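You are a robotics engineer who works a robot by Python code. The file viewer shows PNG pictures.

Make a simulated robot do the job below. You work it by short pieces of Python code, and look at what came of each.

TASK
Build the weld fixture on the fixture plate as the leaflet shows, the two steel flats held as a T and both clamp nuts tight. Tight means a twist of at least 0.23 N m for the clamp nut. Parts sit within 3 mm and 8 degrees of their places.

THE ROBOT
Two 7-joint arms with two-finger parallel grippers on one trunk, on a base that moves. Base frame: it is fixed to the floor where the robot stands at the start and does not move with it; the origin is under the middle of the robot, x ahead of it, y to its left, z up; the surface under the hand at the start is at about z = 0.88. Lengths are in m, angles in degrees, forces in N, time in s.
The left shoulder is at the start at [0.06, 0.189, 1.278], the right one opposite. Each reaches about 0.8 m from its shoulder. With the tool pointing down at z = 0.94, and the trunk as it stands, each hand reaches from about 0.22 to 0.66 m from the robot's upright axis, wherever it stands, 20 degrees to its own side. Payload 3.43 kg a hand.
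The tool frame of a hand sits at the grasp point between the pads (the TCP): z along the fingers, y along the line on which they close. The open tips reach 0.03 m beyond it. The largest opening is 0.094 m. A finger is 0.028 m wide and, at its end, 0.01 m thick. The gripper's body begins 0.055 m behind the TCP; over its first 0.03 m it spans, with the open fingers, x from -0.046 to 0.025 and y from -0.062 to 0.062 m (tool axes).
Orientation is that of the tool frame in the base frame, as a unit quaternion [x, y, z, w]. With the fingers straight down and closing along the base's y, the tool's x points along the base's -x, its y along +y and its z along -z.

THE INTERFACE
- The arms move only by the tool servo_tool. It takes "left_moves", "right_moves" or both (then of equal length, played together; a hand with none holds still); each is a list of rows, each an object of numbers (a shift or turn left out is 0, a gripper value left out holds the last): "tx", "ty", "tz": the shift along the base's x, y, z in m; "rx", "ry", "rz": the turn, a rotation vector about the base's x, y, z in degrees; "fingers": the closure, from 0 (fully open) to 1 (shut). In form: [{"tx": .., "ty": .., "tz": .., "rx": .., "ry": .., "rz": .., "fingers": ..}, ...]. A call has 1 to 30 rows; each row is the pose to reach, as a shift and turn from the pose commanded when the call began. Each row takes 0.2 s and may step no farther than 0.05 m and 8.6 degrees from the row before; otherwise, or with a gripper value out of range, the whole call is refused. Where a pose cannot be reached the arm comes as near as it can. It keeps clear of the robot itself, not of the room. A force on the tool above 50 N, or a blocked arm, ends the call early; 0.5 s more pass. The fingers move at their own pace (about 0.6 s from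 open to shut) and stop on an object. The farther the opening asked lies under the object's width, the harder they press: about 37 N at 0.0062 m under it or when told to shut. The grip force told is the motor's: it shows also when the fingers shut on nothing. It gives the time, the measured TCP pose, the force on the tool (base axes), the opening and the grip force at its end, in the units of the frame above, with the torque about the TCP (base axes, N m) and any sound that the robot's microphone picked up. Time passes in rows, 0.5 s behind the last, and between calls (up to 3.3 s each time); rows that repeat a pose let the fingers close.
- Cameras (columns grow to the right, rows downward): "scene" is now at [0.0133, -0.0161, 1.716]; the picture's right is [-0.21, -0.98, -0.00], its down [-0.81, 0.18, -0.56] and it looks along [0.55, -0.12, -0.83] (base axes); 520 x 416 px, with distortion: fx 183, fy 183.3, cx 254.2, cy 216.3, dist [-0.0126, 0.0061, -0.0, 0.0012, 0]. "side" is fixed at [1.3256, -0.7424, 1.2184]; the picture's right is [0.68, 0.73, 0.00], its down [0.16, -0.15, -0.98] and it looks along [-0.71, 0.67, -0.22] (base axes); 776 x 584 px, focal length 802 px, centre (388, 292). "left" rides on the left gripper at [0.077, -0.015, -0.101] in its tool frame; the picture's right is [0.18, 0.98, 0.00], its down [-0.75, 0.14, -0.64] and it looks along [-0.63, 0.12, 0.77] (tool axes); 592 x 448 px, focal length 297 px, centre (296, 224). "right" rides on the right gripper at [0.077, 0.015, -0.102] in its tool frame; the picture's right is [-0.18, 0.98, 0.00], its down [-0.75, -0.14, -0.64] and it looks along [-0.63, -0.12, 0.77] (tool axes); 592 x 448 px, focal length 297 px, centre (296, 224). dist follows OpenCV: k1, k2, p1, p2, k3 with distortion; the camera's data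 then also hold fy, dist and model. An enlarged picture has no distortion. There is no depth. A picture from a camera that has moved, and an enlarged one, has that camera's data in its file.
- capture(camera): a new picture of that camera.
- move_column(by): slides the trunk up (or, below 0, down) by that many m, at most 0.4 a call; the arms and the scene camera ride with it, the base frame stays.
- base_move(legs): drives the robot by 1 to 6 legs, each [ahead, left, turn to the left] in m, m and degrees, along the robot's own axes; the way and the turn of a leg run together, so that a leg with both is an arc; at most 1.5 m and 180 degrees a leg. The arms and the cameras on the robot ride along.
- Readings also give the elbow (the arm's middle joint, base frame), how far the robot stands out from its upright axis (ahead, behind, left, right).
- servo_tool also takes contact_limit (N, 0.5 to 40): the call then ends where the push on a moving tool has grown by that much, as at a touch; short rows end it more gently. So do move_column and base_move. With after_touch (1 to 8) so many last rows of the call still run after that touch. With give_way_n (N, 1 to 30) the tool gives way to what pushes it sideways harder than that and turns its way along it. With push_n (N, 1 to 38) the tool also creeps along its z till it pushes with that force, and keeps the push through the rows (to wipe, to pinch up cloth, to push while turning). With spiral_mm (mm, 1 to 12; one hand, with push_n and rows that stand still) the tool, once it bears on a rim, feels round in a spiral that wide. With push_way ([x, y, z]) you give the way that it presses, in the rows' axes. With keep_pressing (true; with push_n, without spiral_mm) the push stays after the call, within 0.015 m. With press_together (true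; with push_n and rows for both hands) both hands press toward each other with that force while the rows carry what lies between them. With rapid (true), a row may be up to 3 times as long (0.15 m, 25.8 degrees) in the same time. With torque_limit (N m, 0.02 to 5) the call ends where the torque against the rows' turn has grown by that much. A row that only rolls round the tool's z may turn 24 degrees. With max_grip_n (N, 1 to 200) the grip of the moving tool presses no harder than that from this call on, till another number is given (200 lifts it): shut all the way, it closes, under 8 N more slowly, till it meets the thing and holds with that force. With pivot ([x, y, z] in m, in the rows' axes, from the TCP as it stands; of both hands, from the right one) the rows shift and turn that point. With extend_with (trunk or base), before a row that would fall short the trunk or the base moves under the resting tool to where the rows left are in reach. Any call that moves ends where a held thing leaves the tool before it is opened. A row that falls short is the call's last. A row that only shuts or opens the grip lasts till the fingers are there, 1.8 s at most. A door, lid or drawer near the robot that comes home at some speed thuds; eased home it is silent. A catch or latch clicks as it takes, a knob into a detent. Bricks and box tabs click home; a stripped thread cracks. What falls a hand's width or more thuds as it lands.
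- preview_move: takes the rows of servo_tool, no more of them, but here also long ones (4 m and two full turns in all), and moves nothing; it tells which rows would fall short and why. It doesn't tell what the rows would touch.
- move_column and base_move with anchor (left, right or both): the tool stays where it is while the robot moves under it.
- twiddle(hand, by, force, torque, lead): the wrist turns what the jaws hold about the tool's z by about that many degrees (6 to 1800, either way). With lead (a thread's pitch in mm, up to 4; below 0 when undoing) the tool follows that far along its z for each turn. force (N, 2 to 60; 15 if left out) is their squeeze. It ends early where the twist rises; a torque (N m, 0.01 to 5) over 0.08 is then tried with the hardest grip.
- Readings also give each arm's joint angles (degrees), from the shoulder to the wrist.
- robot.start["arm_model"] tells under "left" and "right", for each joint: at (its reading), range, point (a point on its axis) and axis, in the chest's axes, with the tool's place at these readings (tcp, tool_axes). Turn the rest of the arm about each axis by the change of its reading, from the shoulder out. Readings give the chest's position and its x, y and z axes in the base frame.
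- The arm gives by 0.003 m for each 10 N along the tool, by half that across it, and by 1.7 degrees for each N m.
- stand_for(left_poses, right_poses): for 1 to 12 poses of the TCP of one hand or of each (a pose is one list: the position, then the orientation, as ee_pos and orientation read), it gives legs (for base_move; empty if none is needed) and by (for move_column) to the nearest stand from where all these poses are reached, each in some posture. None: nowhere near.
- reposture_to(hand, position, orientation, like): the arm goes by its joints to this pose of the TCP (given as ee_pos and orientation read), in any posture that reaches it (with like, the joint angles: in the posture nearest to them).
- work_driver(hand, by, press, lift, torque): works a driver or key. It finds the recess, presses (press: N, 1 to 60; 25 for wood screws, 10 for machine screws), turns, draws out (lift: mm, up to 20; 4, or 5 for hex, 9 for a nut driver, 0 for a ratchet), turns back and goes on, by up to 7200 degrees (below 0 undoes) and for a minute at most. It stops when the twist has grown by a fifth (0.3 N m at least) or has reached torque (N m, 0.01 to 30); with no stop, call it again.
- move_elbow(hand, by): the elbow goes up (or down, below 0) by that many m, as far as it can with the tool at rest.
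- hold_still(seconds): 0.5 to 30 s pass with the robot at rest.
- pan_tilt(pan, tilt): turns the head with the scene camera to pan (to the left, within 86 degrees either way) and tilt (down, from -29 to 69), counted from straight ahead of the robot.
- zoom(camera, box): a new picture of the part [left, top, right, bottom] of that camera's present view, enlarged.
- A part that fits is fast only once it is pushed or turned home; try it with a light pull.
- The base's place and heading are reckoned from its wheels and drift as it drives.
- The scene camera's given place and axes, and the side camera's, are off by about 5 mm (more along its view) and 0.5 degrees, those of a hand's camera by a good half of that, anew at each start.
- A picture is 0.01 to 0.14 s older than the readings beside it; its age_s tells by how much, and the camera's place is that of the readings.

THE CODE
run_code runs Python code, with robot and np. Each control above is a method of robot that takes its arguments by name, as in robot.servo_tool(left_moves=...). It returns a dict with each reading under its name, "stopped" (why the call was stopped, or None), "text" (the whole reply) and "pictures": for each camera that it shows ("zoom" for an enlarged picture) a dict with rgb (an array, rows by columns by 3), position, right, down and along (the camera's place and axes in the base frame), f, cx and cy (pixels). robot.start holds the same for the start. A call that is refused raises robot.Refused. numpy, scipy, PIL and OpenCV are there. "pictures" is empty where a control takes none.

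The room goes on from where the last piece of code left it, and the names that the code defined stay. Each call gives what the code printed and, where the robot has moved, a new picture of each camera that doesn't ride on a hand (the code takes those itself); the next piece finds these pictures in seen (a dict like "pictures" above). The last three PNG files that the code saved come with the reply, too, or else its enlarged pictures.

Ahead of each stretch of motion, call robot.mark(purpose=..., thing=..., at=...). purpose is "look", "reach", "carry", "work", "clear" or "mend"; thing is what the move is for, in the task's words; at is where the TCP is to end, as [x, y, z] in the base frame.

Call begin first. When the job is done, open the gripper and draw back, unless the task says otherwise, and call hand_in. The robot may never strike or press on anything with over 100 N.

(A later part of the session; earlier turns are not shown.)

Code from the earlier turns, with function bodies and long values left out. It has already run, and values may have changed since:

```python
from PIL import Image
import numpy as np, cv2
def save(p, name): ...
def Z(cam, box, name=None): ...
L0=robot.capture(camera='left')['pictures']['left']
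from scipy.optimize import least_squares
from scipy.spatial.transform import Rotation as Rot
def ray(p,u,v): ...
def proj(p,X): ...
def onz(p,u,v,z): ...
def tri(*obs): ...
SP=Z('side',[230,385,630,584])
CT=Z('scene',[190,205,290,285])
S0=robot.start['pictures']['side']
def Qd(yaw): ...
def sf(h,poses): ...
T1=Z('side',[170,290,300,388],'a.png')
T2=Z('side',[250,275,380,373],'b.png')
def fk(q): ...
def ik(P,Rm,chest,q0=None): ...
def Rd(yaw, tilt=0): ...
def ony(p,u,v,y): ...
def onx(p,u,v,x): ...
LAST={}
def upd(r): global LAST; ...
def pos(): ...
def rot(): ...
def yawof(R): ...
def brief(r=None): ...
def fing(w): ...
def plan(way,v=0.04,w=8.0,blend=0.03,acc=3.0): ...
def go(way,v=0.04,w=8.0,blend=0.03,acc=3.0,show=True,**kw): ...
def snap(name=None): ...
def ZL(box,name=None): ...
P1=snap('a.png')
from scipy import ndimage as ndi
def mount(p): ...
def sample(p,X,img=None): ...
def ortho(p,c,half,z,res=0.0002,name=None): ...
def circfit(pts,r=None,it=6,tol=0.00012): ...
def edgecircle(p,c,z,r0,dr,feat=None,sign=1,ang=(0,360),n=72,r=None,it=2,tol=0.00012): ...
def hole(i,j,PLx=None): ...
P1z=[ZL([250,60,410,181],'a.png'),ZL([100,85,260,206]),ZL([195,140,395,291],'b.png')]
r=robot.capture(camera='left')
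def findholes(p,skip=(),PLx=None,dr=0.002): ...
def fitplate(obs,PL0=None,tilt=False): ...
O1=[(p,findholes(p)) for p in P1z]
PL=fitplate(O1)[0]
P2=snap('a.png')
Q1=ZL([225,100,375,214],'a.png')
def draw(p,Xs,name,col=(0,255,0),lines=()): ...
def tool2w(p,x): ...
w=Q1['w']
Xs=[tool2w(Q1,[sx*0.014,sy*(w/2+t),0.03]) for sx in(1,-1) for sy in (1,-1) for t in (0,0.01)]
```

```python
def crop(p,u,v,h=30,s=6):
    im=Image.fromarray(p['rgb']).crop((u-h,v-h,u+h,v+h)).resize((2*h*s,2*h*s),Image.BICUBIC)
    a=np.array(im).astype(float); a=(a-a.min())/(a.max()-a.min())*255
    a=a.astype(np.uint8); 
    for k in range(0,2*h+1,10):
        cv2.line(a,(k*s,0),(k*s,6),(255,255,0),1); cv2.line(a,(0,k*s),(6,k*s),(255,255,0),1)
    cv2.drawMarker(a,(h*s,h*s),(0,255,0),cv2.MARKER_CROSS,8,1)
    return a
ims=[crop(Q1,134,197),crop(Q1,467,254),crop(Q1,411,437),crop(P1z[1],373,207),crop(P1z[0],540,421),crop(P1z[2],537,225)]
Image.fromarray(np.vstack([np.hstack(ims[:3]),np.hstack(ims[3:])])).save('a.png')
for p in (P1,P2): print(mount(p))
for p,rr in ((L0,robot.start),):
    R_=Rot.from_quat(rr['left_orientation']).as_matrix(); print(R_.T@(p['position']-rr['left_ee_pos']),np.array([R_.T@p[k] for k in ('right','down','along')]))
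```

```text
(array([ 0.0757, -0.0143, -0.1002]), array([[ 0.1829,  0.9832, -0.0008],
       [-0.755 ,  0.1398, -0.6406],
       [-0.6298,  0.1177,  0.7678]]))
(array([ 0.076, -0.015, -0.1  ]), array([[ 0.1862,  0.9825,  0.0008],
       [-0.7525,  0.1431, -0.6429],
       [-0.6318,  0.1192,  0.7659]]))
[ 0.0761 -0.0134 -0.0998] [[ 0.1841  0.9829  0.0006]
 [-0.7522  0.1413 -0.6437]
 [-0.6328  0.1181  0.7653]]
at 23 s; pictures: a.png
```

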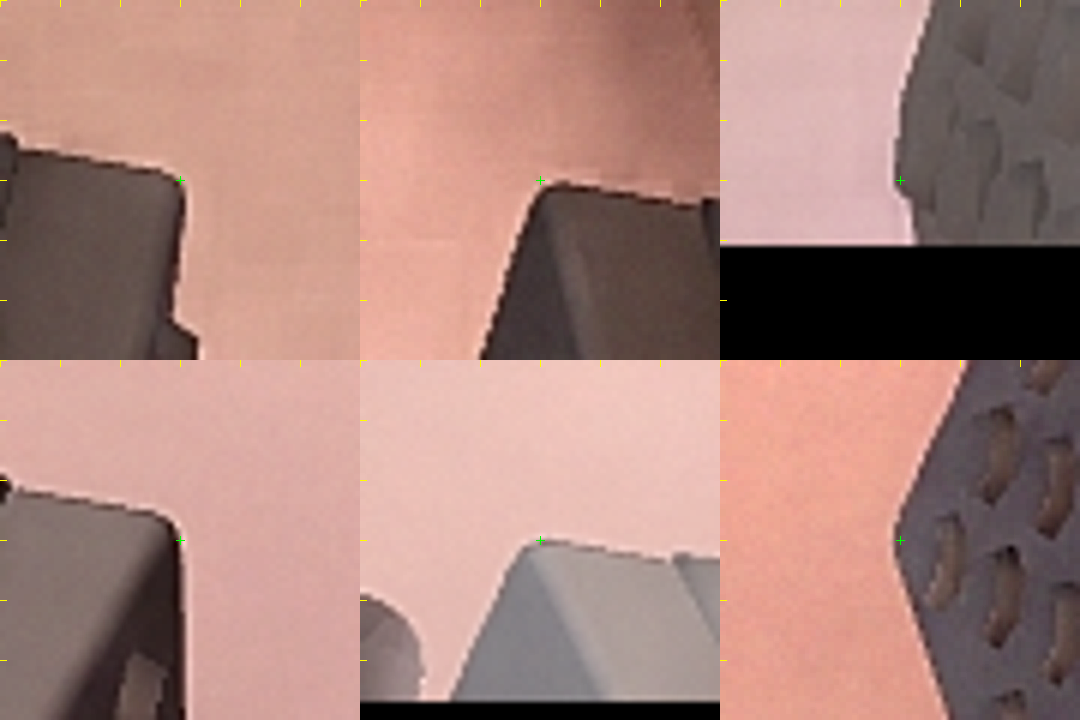

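```python
M_t=np.array([0.0760,-0.0143,-0.1000])
A_=np.mean([mount(P1)[1],mount(P2)[1],np.array([[0.1841,0.9829,0.0006],[-0.7522,0.1413,-0.6437],[-0.6328,0.1181,0.7653]])],0)
u_,s_,v_=np.linalg.svd(A_); M_R=u_@v_    # rows: right, down, along in tool axes
print(M_R)
def toolpose(p):
    Rw=np.array([p[k] for k in ('right','down','along')]).T   # cam->world
    u_,s_,v_=np.linalg.svd(Rw);Rw=u_@v_
    R=Rw@M_R; return p['position']-R@M_t,R
def cor(p,cal=None):
    """picture with the corrected camera pose"""
    cal=CAL if cal is None else cal
    t,R=toolpose(p); q=dict(p)
    Mr=Rot.from_rotvec(np.radians(cal[3:6])).as_matrix()@M_R.T
    q['position']=t+R@(M_t+cal[:3]); W=R@Mr
    q['right'],q['down'],q['along']=W[:,0],W[:,1],W[:,2]; q['tcp']=t;q['R']=R
    return q
FO=[(Q1,-1,1,(135.5,196)),(Q1,1,1,(467,254)),(P1z[1],-1,1,(374,203)),(P1z[0],1,1,(538,420.7)),(P1z[2],1,-1,(535,225))]
def res(x):
    cal=x[:6];pl=x[6:10];dl=x[10];hw=x[11]
    out=[]
    for p,sy,sx,uv in FO:
        q=cor(p,cal); out.append((proj(q,tool2w(q,[sx*hw,sy*(p['w']/2+dl),0.03]))-uv)/p['f']*1000/0.8)
    for p,d in O1:
        q=cor(p,cal)
        for k,v in d.items(): out.append((proj(q,hole(*k,pl))-v[0])/p['f']*1000/0.3)
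    out.append(cal[:3]/0.004);out.append(cal[3:]/0.4);out.append([(hw-0.0138)/0.0003,(dl-0.0004)/0.0005])
    return np.concatenate(out)
s=least_squares(res,np.r_[np.zeros(6),PL,0.0004,0.014],x_scale=np.r_[[1e-3]*3,[.1]*3,[1e-3]*3,.1,1e-3,1e-3])
print(s.x, s.fun[:10], np.sqrt(np.mean(s.fun[10:-8]**2))*0.3)
print(np.sqrt(np.diag(np.linalg.inv(s.jac.T@s.jac))))
CAL=s.x[:6]
```

```text
[[ 0.1844  0.9829  0.0002]
 [-0.7532  0.1414 -0.6424]
 [-0.6314  0.1183  0.7663]]
[ 0.0032 -0.0015  0.0001 -0.1179 -0.0118 -0.2175  0.7232 -0.3057  0.898   0.5811  0.0006  0.0137] [ 0.3087  0.2434  0.1989 -0.1524 -0.2914 -0.006  -0.2546 -0.1875  0.038   0.0805] 0.03767711046476525
[0.0003 0.0002 0.0005 0.0349 0.0387 0.0926 0.0001 0.0003 0.0005 0.0922 0.0001 0.0001]
at 23 s; pictures: none, as the robot has not moved
```

```python
PL=s.x[6:10].copy()
def moved(p,x):
    q=dict(p); Rr=Rot.from_rotvec(np.radians(x[3:6])).as_matrix()
    q['position']=p['position']+x[:3]
    for k in ('right','down','along'): q[k]=Rr@p[k]
    return q
so=[((0,0),(109,330)),((8,0),(479,519)),((8,4),(658,420)),((0,4),(288,268)),((4,0),(271,412)),((4,4),(453,336))]
xs=least_squares(lambda x:np.concatenate([proj(moved(SP,x),hole(*k))-uv for k,uv in so]+[x[:3]/0.02,x[3:]/1]),np.zeros(6),x_scale=[1e-3]*3+[.1]*3).x
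print(xs)
SPz=[Z('side',b) for b in ([270,410,430,530],[380,410,540,530],[450,470,602,584],[340,465,498,584])]
SO=[(p,findholes(moved(p,xs))) for p in SPz]; print([len(d) for p,d in SO])
def rs_(x): return np.concatenate([(proj(moved(p,x),hole(*k))-v[0])/p['f']*1000 for p,d in SO for k,v in d.items()])
s2=least_squares(rs_,xs,x_scale=[1e-3]*3+[.1]*3,loss='soft_l1',f_scale=0.1); SIDE=s2.x; print(SIDE,np.sqrt(np.mean(s2.fun**2)))
def sd(p): return moved(p,SIDE)
P2c=cor(P2)
print('tcp from cam',P2c['tcp'],P2['tcp'])
print('ball2',tri((sd(T2),261,272.5),(P2c,286.3,269.5)))
print('pink2 top',tri((sd(T1),395.5,393),(cor(Q1),287,153)))
Q3=ZL([180,90,340,211]);Q4=ZL([340,100,500,221],'a.png');Q5=ZL([230,200,350,291],'b.png')
```

```text
[-0.0078  0.0203 -0.001   0.1901 -0.2253  0.4556]
[22, 21, 13, 12]
[-0.0072  0.0208 -0.0011  0.1863 -0.1855  0.5225] 0.009111096801769988
tcp from cam [ 0.4505 -0.1934  0.9982] [ 0.4499 -0.1935  0.9982]
ball2 (array([ 0.4395, -0.0906,  0.9367]), array([0.0005, 0.0005]))
pink2 top (array([ 0.4492, -0.19  ,  0.9087]), array([0.0003, 0.0003]))
at 23 s; pictures: a.png, b.png
```

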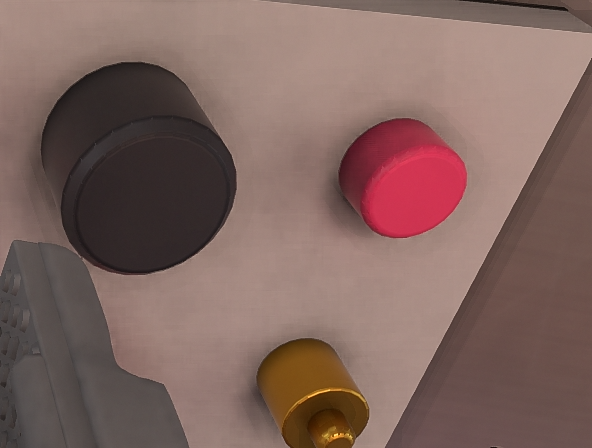

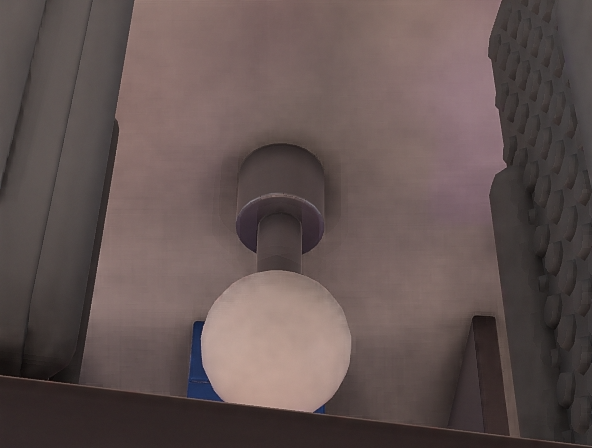

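```python
from scipy.spatial import ConvexHull
TH=np.radians(np.arange(0,360,5))
def revpts(c,prof,R=np.eye(3)):
    L=np.concatenate([np.stack([r*np.cos(TH),r*np.sin(TH),np.full_like(TH,z)],-1) for r,z in prof])
    return np.array(c)+L@R.T
def hullline(p,X,step=4):
    uv=proj(p,X); h=ConvexHull(uv); V=uv[h.vertices]; V=np.vstack([V,V[:1]])
    s=np.r_[0,np.cumsum(np.linalg.norm(np.diff(V,axis=0),axis=1))]; t=np.arange(0,s[-1],step)
    pts=np.stack([np.interp(t,s,V[:,0]),np.interp(t,s,V[:,1])],-1)
    k=np.clip(np.searchsorted(s,t,side='right')-1,0,len(V)-2); d=V[k+1]-V[k]; d/=np.linalg.norm(d,axis=1)[:,None]+1e-12
    return pts,np.stack([d[:,1],-d[:,0]],-1)
def hulldist(p,X,pts):
    E=ConvexHull(proj(p,X)).equations; return (pts@E[:,:2].T+E[:,2]).max(1)
def edges(p,pts,nr,rng,feat):
    t=np.arange(-rng,rng+.01,0.25); UV=pts[:,None,:]+nr[:,None,:]*t[None,:,None]
    V=np.stack([ndi.map_coordinates(p['rgb'][...,c].astype(float),[UV[...,1]-.5,UV[...,0]-.5],order=1,cval=np.nan) for c in range(3)],-1)
    ok=~np.isnan(V).any((1,2)); V=V[ok];UV=UV[ok]
    if feat is None: g=np.linalg.norm(ndi.gaussian_filter1d(V,3,axis=1,order=1,mode='nearest'),axis=-1)
    else: g=-ndi.gaussian_filter1d(feat(V),3,axis=1,order=1,mode='nearest')
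    k=g.argmax(1); return UV[np.arange(len(k)),k], g.max(1)
def silfit(ps,model,x0,feat=None,rngs=(14,6,3),prior=None,name=None,mask=None):
    x=np.array(x0,float)
    for rng in rngs:
        E=[]
        for p in ps:
            pts,nr=hullline(p,model(x))
            if mask is not None: m=mask(p,pts,nr); pts,nr=pts[m],nr[m]
            e,g=edges(p,pts,nr,rng,feat); E.append(e[g>0.25*np.percentile(g,75)])
        def f(y):
            o=[hulldist(p,model(y),e) for p,e in zip(ps,E)]
            if prior is not None: o.append(prior(y))
            return np.concatenate(o)
        s=least_squares(f,x,loss='cauchy',f_scale=max(0.5,rng/5),x_scale='jac',diff_step=None); x=s.x
    if name:
        ims=[]
        for p,e in zip(ps,E):
            im=p['rgb'].copy(); pts,_=hullline(p,model(x),6)
            for u,v in pts: cv2.circle(im,(int(u),int(v)),1,(0,255,0),-1)
            ims.append(im)
        H=max(i.shape[0] for i in ims); Image.fromarray(np.hstack([np.pad(i,((0,H-i.shape[0]),(0,0),(0,0))) for i in ims])).save(name)
    return x,np.median(np.abs(s.fun)),np.mean(np.abs(s.fun)<1)
Fpink=lambda V:(V[...,0]-V[...,1])/(V[...,0]+V[...,1]+10)*200
Fdark=lambda V:-np.log(V.mean(-1)+10)*100
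Fbrass=lambda V:(V[...,0]-V[...,2])/(V[...,0]+V[...,2]+10)*200
Fblue=lambda V:(V[...,2]-V[...,0])/(V[...,0]+V[...,2]+10)*200
def cyl(x): return revpts([x[0],x[1],x[2]],[(x[3],0),(x[3],x[4]-x[5]),(x[3]-x[5],x[4])])
for ps in ([sd(T1),cor(Q1)],):
    print('pink2',silfit(ps,cyl,[0.4492,-0.19,0.897,0.008,0.012,0.001],Fpink,name='a.png'))
X=tri((sd(T1),108,301),(cor(Q4),415,192));print(X)
print('pink4',silfit([sd(T1),cor(Q4)],cyl,[X[0][0],X[0][1],0.897,0.008,0.012,0.001],Fpink))
X=tri((sd(T1),245,285),(cor(Q4),152,202));print(X)
print('black',silfit([sd(T1),cor(Q4)],cyl,[X[0][0],X[0][1],0.897,0.013,0.024,0.002],Fdark,name='b.png'))
print('pink2 hand only',silfit([cor(Q1)],lambda x:cyl([*x,0.008,0.012,0.001]),[0.4492,-0.19,0.897],Fpink))
```

```text
pink2 (array([ 0.449 , -0.19  ,  0.8952,  0.0094,  0.0142,  0.0023]), np.float64(0.2556200524301744), np.float64(0.8497109826589595))
(array([ 0.3426, -0.2008,  0.9089]), array([0.0003, 0.0003]))
pink4 (array([ 0.3423, -0.2006,  0.8954,  0.009 ,  0.0132, -0.0003]), np.float64(0.3711604163669868), np.float64(0.7098765432098766))
(array([ 0.3958, -0.1955,  0.9229]), array([0.0006, 0.0006]))
black (array([ 0.3947, -0.1946,  0.8941,  0.0127,  0.0293, -0.0046]), np.float64(1.0468170844191178), np.float64(0.48258706467661694))
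pink2 hand only (array([ 0.4514, -0.2017,  0.9235]), np.float64(0.2635791975015991), np.float64(0.9278350515463918))
at 23 s; pictures: a.png, b.png
```

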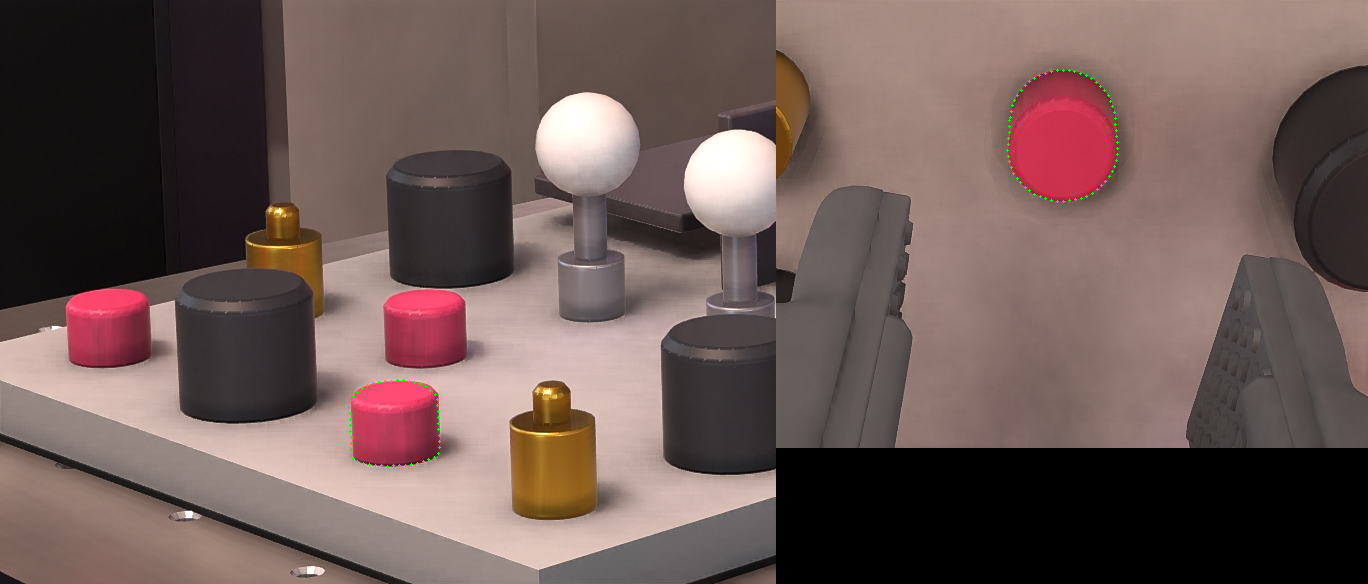

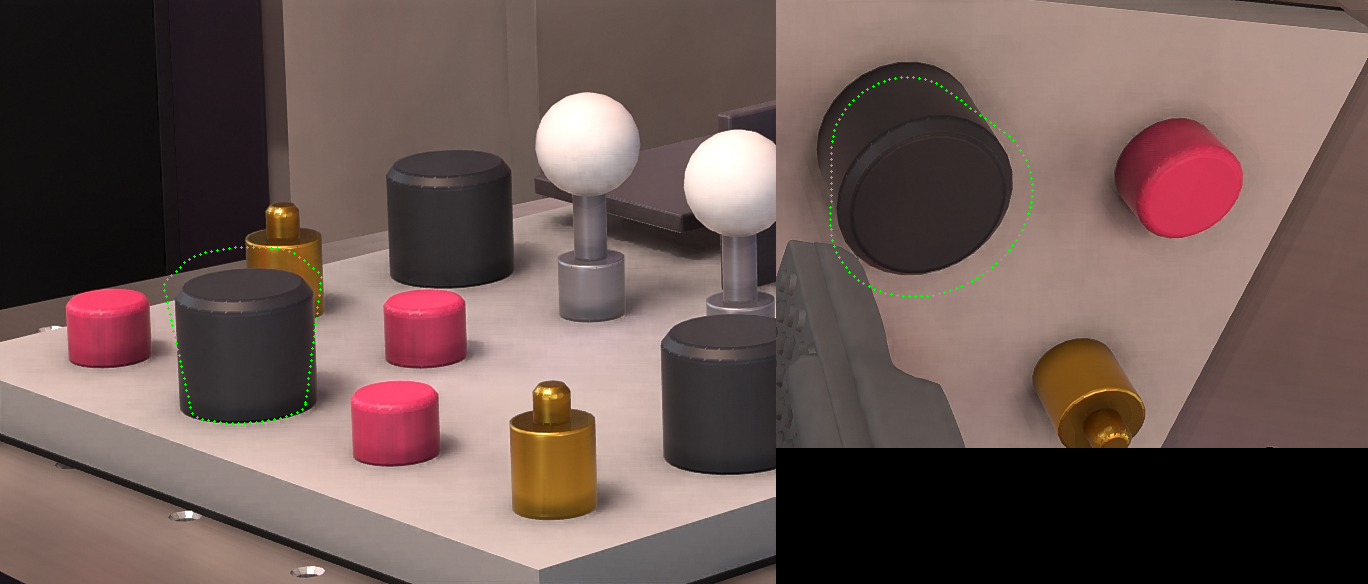

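```python
for nm,ps,x0,F,ch in [('pink2',[sd(T1),cor(Q1)],[0.449,-0.19,0.8955,0.0093,0.0135],Fpink,0.001),('pink4',[sd(T1),cor(Q4)],[0.3425,-0.2007,0.8955,0.0093,0.0135],Fpink,0.001),
                      ('black',[sd(T1),cor(Q4)],[0.3958,-0.1955,0.8955,0.015,0.027],Fdark,0.002)]:
    x,a,b=silfit(ps,lambda x:cyl([*x,ch]),x0,F,rngs=(8,5,3),name='a.png'); print(nm,np.round(x*1000,2),a,b)
    for p in ps:
        y,a,b=silfit([p],lambda y:cyl([y[0],y[1],x[2],y[2],y[3],ch]),[x[0],x[1],x[3],x[4]],F,rngs=(5,3)); print('   one',np.round(y*1000,2),a,b)
Fwhite=lambda V:V.mean(-1)
def sph(x):
    ph=np.radians(np.arange(-85,90,8)); return revpts(x[:3],[(x[3]*np.cos(a),x[3]*np.sin(a)) for a in ph])
print('ball',silfit([sd(T2),cor(Q5)],sph,[0.4395,-0.0906,0.9367,0.012],None,rngs=(8,4,3),name='b.png'))
X=tri((sd(T1),553,421),(cor(Q3),131,152));print('brass',X)
save(Q3,'c.png')
```

```text
pink2 [ 449.1  -190.19  895.23    9.3    13.76] 0.4698756717430683 0.7528735632183908
   one [ 449.23 -189.9     9.3    13.83] 0.02973916934911358 1.0
   one [ 449.03 -190.07    9.42   13.05] 0.18035975477002353 0.9690721649484536
pink4 [ 342.11 -200.5   895.41    9.21   14.08] 0.40655729992743517 0.7839506172839507
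   one [ 342.23 -200.36    9.31   14.18] 0.23700018104250375 0.8082191780821918
   one [ 341.87 -200.42    9.34   13.48] 0.20916553109645974 0.9775280898876404
black [ 395.57 -195.38  895.28   15.04   27.71] 0.5556302828855593 0.7910447761194029
   one [ 395.7  -195.1    15.15   27.82] 0.030062650375754174 0.940677966101695
   one [ 395.43 -195.28   15.16   27.07] 0.20353367217698803 0.9865771812080537
ball (array([ 0.4395, -0.0904,  0.9367,  0.0124]), np.float64(0.4529314244752527), np.float64(0.7344632768361582))
brass (array([ 0.5031, -0.1863,  0.9136]), array([0.0014, 0.0014]))
at 23 s; pictures: a.png, b.png, c.png
```

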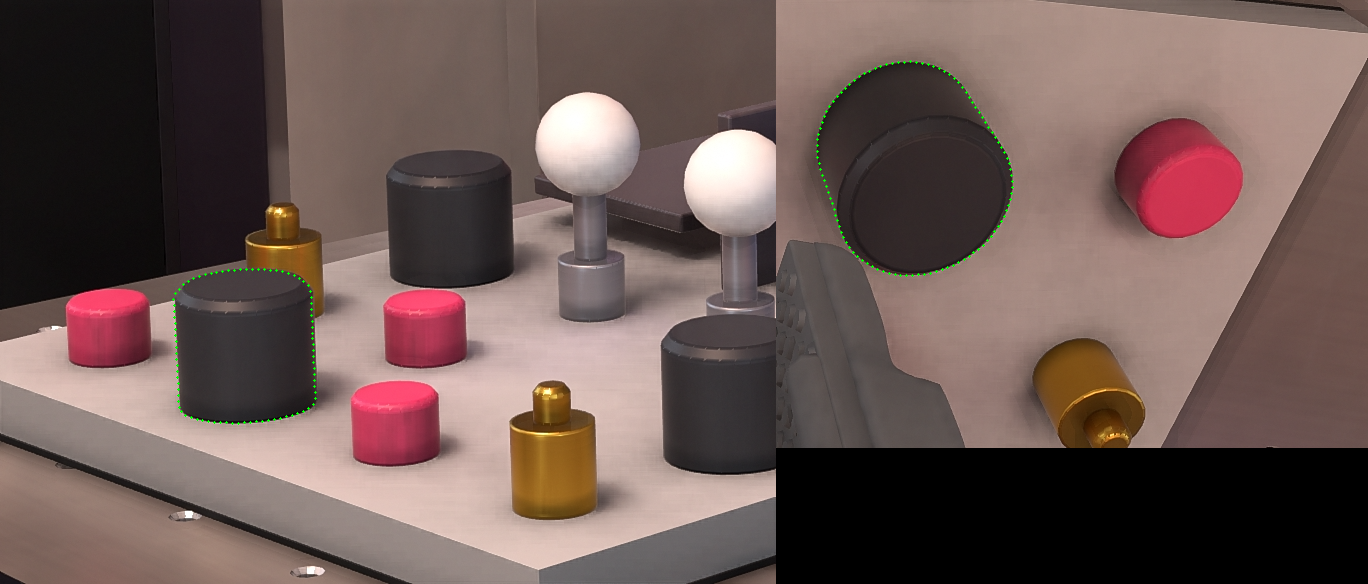

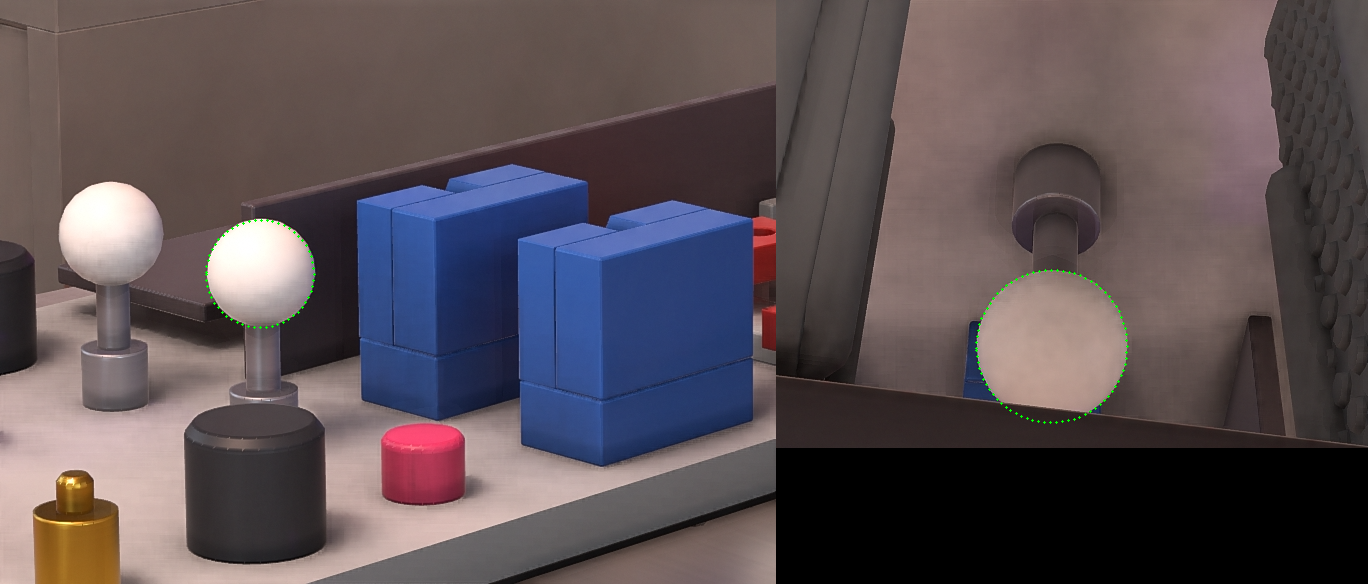

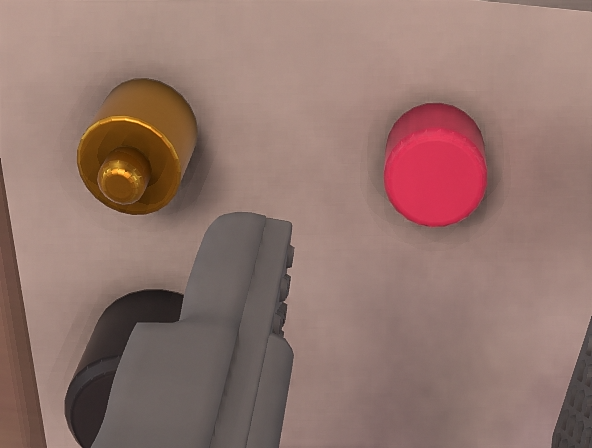

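```python
MEAS=None
def meas():
    global MEAS
    p=robot.capture(camera='left')['pictures']['left']; MEAS=toolpose(p); return MEAS
def pos(): return MEAS[0].copy()
def rot(): return Rot.from_matrix(MEAS[1])
LOG=[]
def upd(r):
    global LAST
    LAST=r; meas(); return r
def brief(r=None):
    r=r or LAST; M=MEAS[1]
    print('t',r['time'],'pos',np.round(MEAS[0]*1000,1),'yaw %.2f'%yawof(M),'z',M[:,2],'F',r['left_contact_force'],'M',r['left_moment'],'w',r['left_gripper_width'],'gf',r['left_finger_force'],'stop',r['stopped'])
    known=('time','left_','right_','trunk','robot x','stands','chest','head','stopped','left joints allow')
    for ln in r['text'].split('\n'):
        if not ln.startswith(known): print('   >',ln)
_go=go
def go(way,**kw):
    p0=pos(); r=_go(way,**kw); err=pos()-np.array(way[-1][0]); LOG.append((p0,np.array(way[-1][0]),pos(),r['left_ee_pos'],r['stopped']))
    print('   err mm',np.round(err*1000,2)); return r
def grip(w,n=1,**kw):
    r=upd(robot.servo_tool(left_moves=[dict(fingers=fing(w))]*n,**kw)); brief(); return r
meas()
TRAY=0.8955
tgt=np.array([0.4491,-0.1900,TRAY+0.032])
robot.mark(purpose='reach', thing='pink rest button', at=tgt.tolist())
go([(tgt+[0,0,0.04],Rd(90),0.032),(tgt,Rd(90),0.032)],v=0.025,blend=0.01)
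G1=ZL([225,110,375,224],'a.png'); G2=Z('side',[170,290,300,388],'b.png')
print(silfit([cor(G1)],lambda y:cyl([y[0],y[1],TRAY,0.0094,0.013,0.001]),tgt[:2],Fpink))
```

```text
t 24.6 pos [ 449.7 -191.7  928.7] yaw 89.88 z [-0.0012 -0.0048 -1.    ] F [0.2, -0.6, -0.7] M [0.04, 0.0, -0.01] w 0.0324 gf 0.0 stop None
   err mm [ 0.64 -1.65  1.15]
(array([ 0.4501, -0.1905]), np.float64(0.46996384164665983), np.float64(0.717741935483871))
at 25 s; pictures: scene, side, a.png, b.png
```

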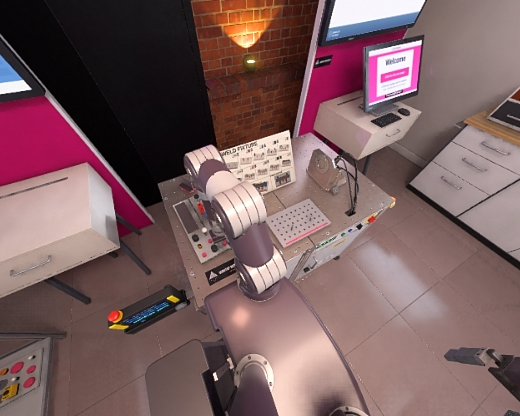

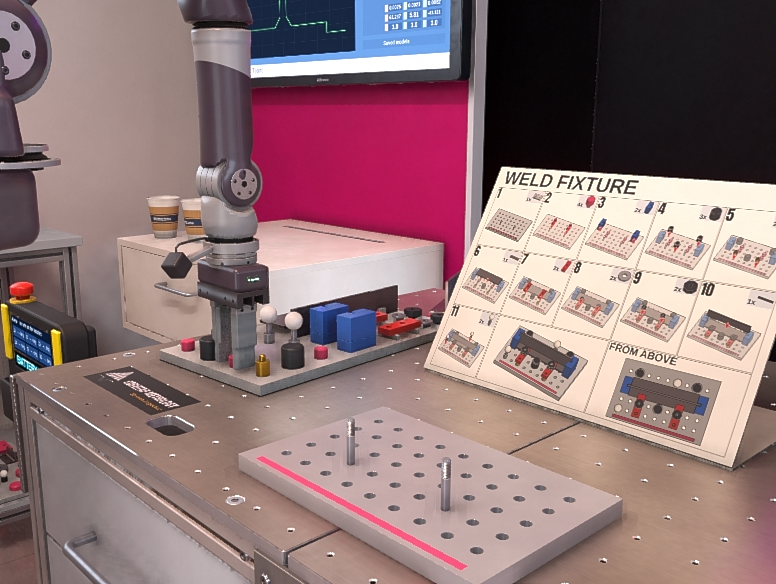

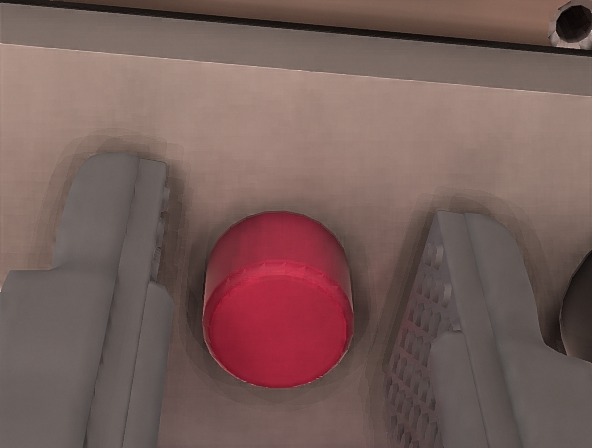

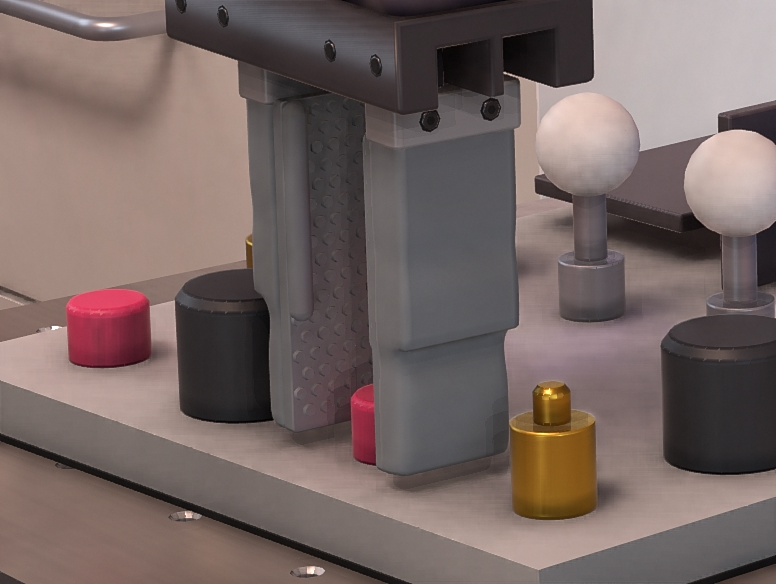

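```python
robot.mark(purpose='reach', thing='pink rest button', at=pos().tolist())
grip(0.008)
G3=ZL([225,110,375,224])
h=hole(2,3); 
robot.mark(purpose='carry', thing='pink rest button', at=(h+[0,0,0.033]).tolist())
p=pos()
go([(p+[0,0,0.02],None,None)],v=0.012,acc=1.5)
```

```text
t 25.1 pos [ 449.3 -191.7  928.7] yaw 89.88 z [-0.0014 -0.0059 -1.    ] F [-0.9, 0.4, 0.0] M [-0.02, -0.01, 0.03] w 0.0173 gf 33.0 stop None
t 26.3 pos [ 449.8 -193.4  949. ] yaw 89.88 z [-0.0009 -0.0078 -1.    ] F [0.5, -0.4, 0.0] M [0.05, -0.03, -0.02] w 0.0173 gf 33.0 stop None
   err mm [ 0.44 -1.69  0.35]
at 26 s; pictures: scene, side, 108_zoom.png
```

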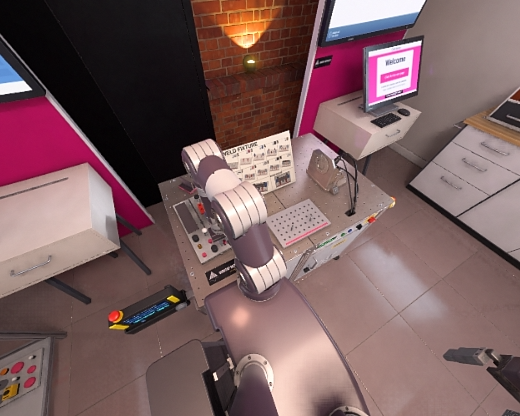

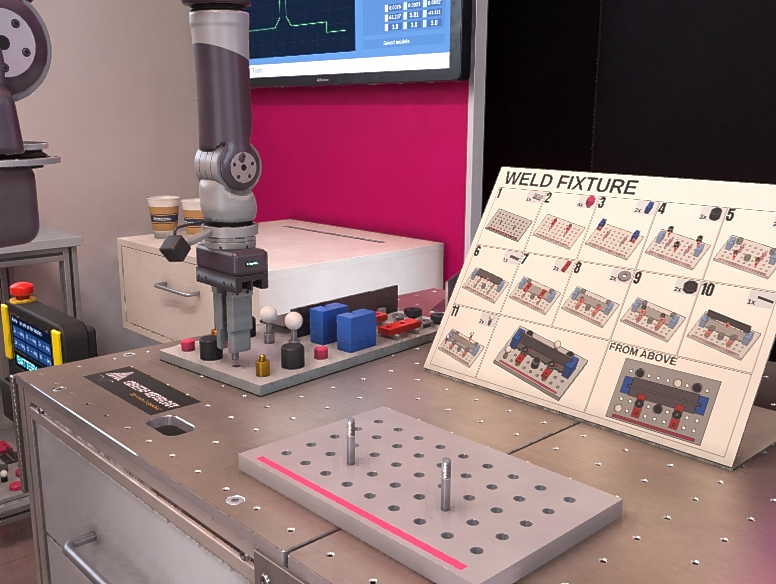

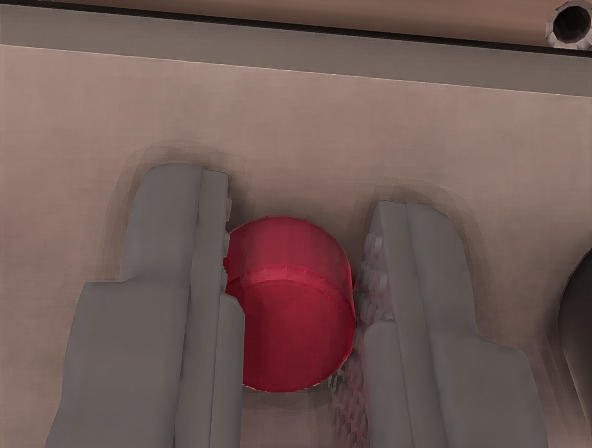

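```python
G4=Z('side',[175,295,305,393],'a.png')
G5=ZL([225,110,375,224])
p=pos(); h=hole(2,3)
go([([p[0],p[1],1.005],None,None),([h[0]-0.02,h[1],1.005],Rd(90),None),(h+[0,0,0.058],Rd(90),None)],blend=0.03)
H1=ZL([175,60,425,249],'b.png'); 
u,v=proj(sd(S0),h); H2=Z('side',[int(u-65),int(v-70),int(u+65),int(v+28)],'c.png')
```

```text
t 30.2 pos [ 780.6 -214.7  955.2] yaw 90.01 z [-0.0042  0.0083 -1.    ] F [0.3, 0.6, -0.3] M [0.03, 0.02, 0.04] w 0.0173 gf 32.4 stop None
   err mm [-1.75  0.42 -0.8 ]
at 30 s; pictures: scene, side, a.png, b.png, c.png
```

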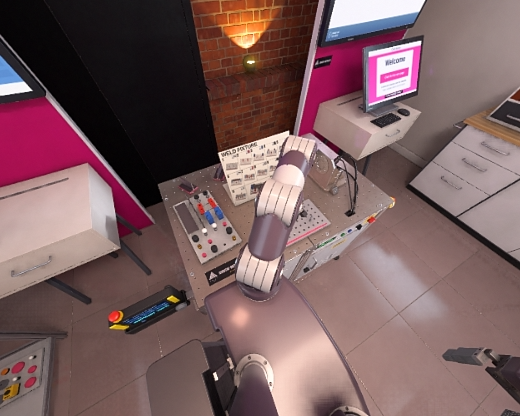

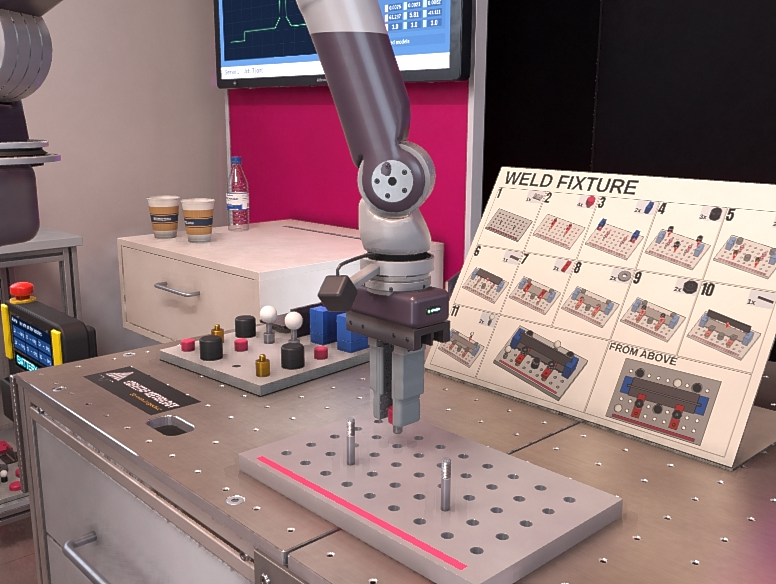

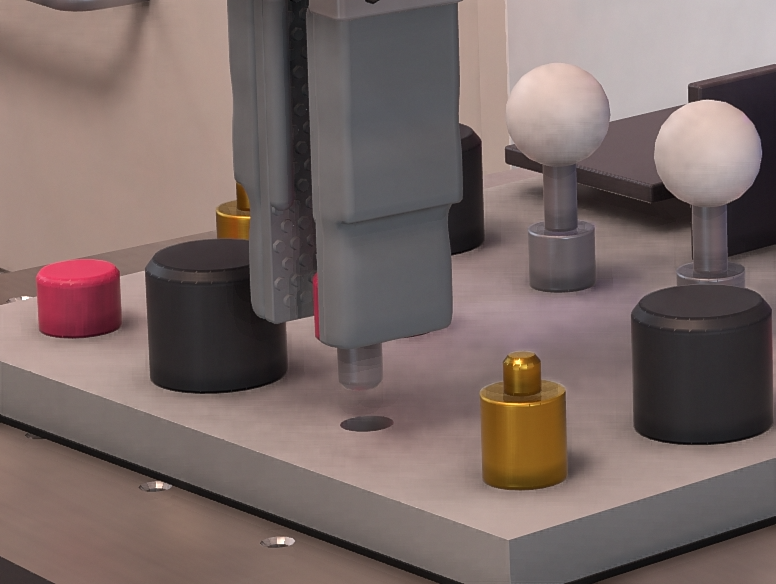

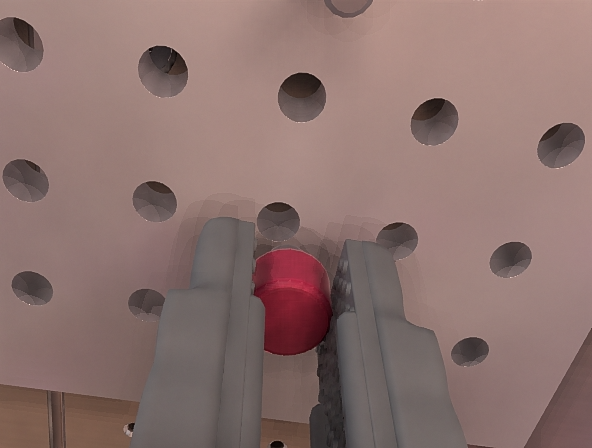

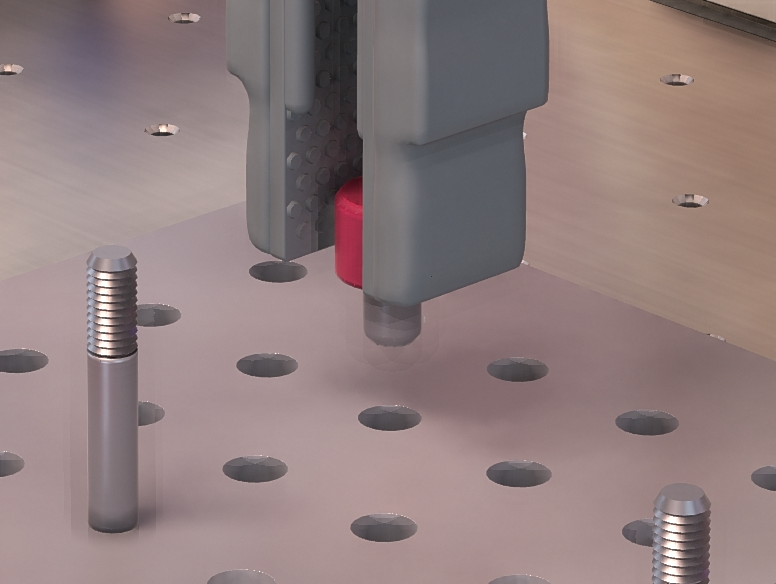

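```python
def shiftpic(q,x):
    # rigid correction about the tcp
    Rr=Rot.from_rotvec(np.radians(x[3:6])).as_matrix(); o=dict(q)
    o['position']=q['tcp']+Rr@(q['position']-q['tcp'])+x[:3]
    for k in ('right','down','along'): o[k]=Rr@q[k]
    o['tcp']=q['tcp']+x[:3]; o['R']=Rr@q['R']; return o
FILLED=set()
def platefix(ps,verbose=True):
    qs=[cor(p) for p in ps]; x=np.zeros(6)
    for it in range(2):
        ob=[(q,findholes(shiftpic(q,x),skip=FILLED,dr=0.0025 if it==0 else 0.001)) for q in qs]
        def f(x):
            o=[(proj(shiftpic(q,x),hole(*k))-v[0])/q['f']*1000/0.15 for q,d in ob for k,v in d.items()]
            return np.concatenate(o+[x[:3]/0.002,x[3:]/0.3])
        s=least_squares(f,x,x_scale=[1e-3]*3+[.1]*3,loss='soft_l1'); x=s.x
    if verbose: print('holes',sum(len(d) for q,d in ob),'fix mm',np.round(x[:3]*1000,2),'deg',np.round(x[3:],2),'rms',round(np.sqrt(np.mean(s.fun[:-6]**2))*0.15,3) if len(s.fun)>6 else None)
    return x
fx=platefix([H1])
def inhand(p,prof,x0,feat,name=None,side=0.75):
    """place of a round part's foot in the tool frame"""
    q=cor(p); Fl=np.diag([1,-1,-1.])
    model=lambda y: revpts(tool2w(q,y),prof,q['R']@Fl)
    mask=lambda p_,pts,nr: np.abs(nr@np.array([0.985,0.17]))<side
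    return silfit([q],model,x0,feat,rngs=(10,5,3),name=name,mask=mask,prior=lambda y:np.array([(y[2]-x0[2])/0.0003,(y[1]-x0[1])/0.0005]))
PINK=[(0.0093,0),(0.0093,0.0125),(0.0083,0.0135)]
for g in (G3,G5,H1):
    y,a,b=inhand(g,PINK,[-0.0012,0,0.0332],Fpink,name='a.png'); print(np.round(y*1000,2),a,b)
q=shiftpic(cor(H1),fx); tip=tool2w(q,y+[0,0,0.011]); print('tip-hole mm',(tip-h)*1000)
draw(sd(H2),[h,tip],'b.png')
```

```text
holes 9 fix mm [-0.47 -0.01  0.73] deg [-0.    0.05  0.01] rms 0.067
[-1.79 -0.09 33.19] 0.2399351655469779 0.9642857142857143
[-1.85 -0.09 33.28] 0.2366137406345672 0.9642857142857143
[-1.94  0.05 33.36] 0.21936455735318017 1.0
tip-hole mm [-2.4965  2.7138 13.5849]
at 30 s; pictures: a.png, b.png
```

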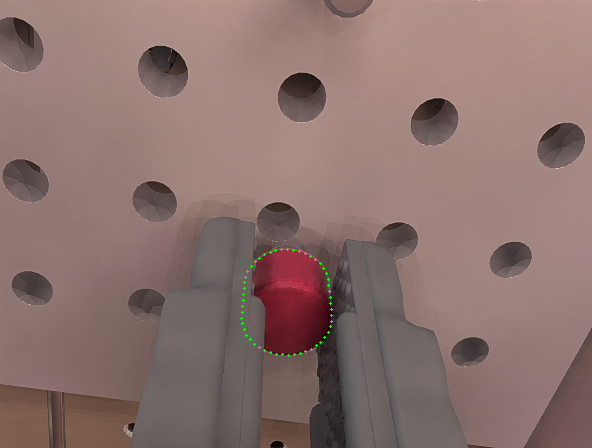

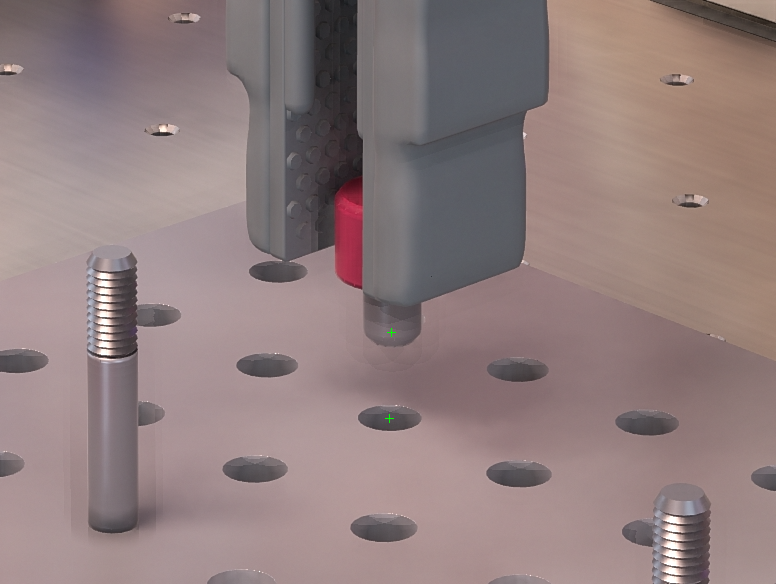

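```python
PEG=0.012
def tiperr(y,h,name=None,verbose=True):
    H=ZL([160,50,440,262],name); fx=platefix([H],verbose); q=shiftpic(cor(H),fx)
    e=tool2w(q,y)-h
    if verbose: print('tip-target mm',np.round(e*1000,2))
    return e
ytip=np.array([-0.00186,0,0.0333+PEG])
e=tool2w(q,ytip)-h
p=pos(); t1=p-e+[0,0,0.003]
go([([t1[0],t1[1],t1[2]+0.004],None,None),(t1,None,None)],v=0.006,acc=1,blend=0.002)
e=tiperr(ytip,h)
u,v=proj(sd(S0),h); H2=Z('side',[int(u-65),int(v-70),int(u+65),int(v+28)],'c.png')
```

```text
t 31.1 pos [ 783.7 -217.   945.6] yaw 90.02 z [-0.0051  0.0073 -1.    ] F [-0.3, -0.4, 0.7] M [-0.01, 0.0, -0.02] w 0.0173 gf 32.7 stop None
   err mm [0.64 0.35 0.08]
holes 10 fix mm [-0.36  0.41  0.43] deg [ 0.02  0.03 -0.03] rms 0.035
tip-target mm [0.73 0.74 2.78]
at 31 s; pictures: scene, side, c.png
```

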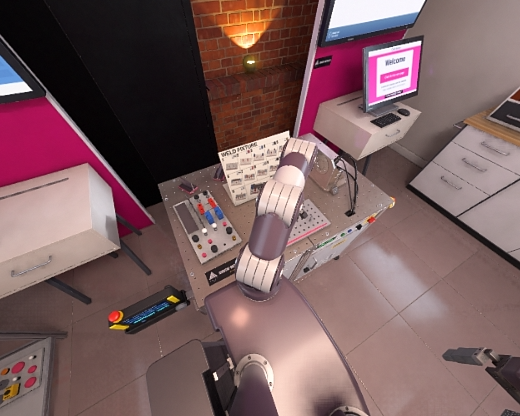

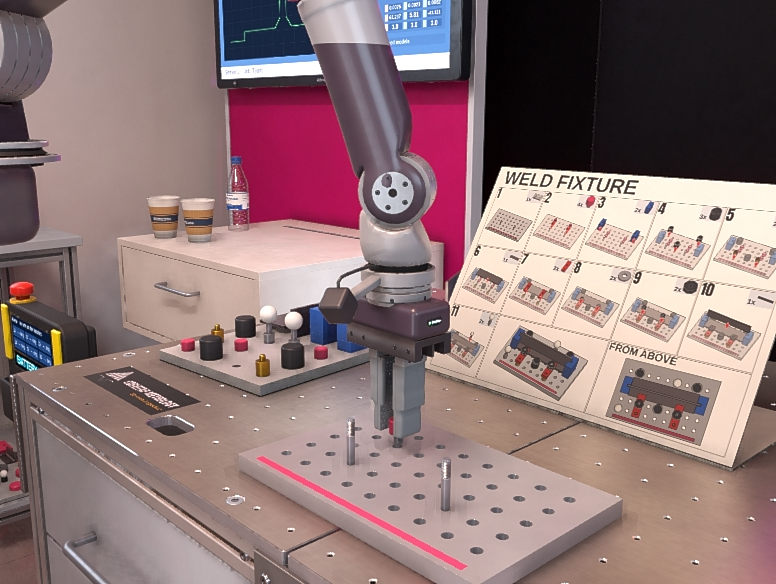

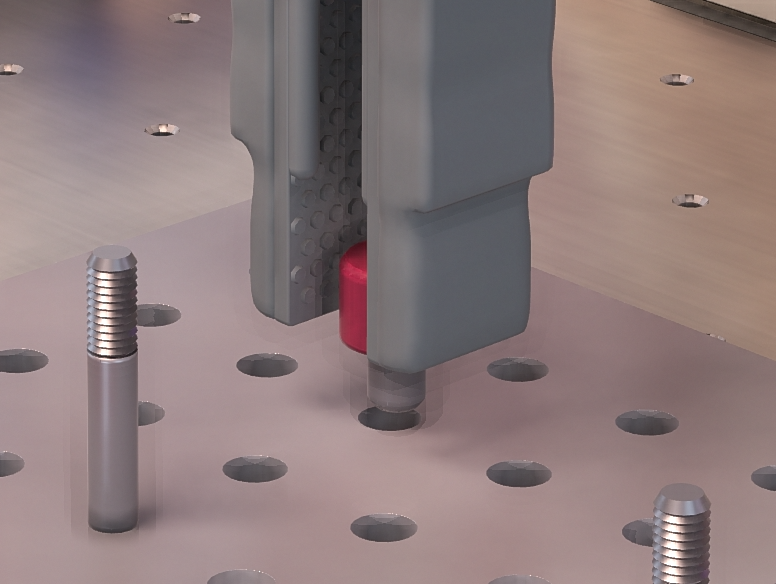

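```python
p=pos(); t1=p-e+[0,0,0.0008]; t2=t1-[0,0,0.0008+PEG+0.0015]
go([(t1,None,None),(t2,None,None)],v=0.004,acc=1,blend=0,contact_limit=8)
e=tiperr(ytip,h)
H2=Z('side',[int(u-65),int(v-70),int(u+65),int(v+28)],'c.png')
```

```text
t 32.7 pos [ 781.9 -217.4  930.2] yaw 90.01 z [-0.0069  0.0086 -0.9999] F [-1.9, 0.0, 3.9] M [-0.07, 0.02, 0.0] w 0.0173 gf 32.7 stop None
   err mm [-1.03  0.27  0.81]
holes 8 fix mm [0.25 0.47 1.42] deg [-0.01 -0.08 -0.01] rms 0.029
tip-target mm [ -0.42   0.37 -11.7 ]
at 33 s; pictures: scene, side, c.png
```

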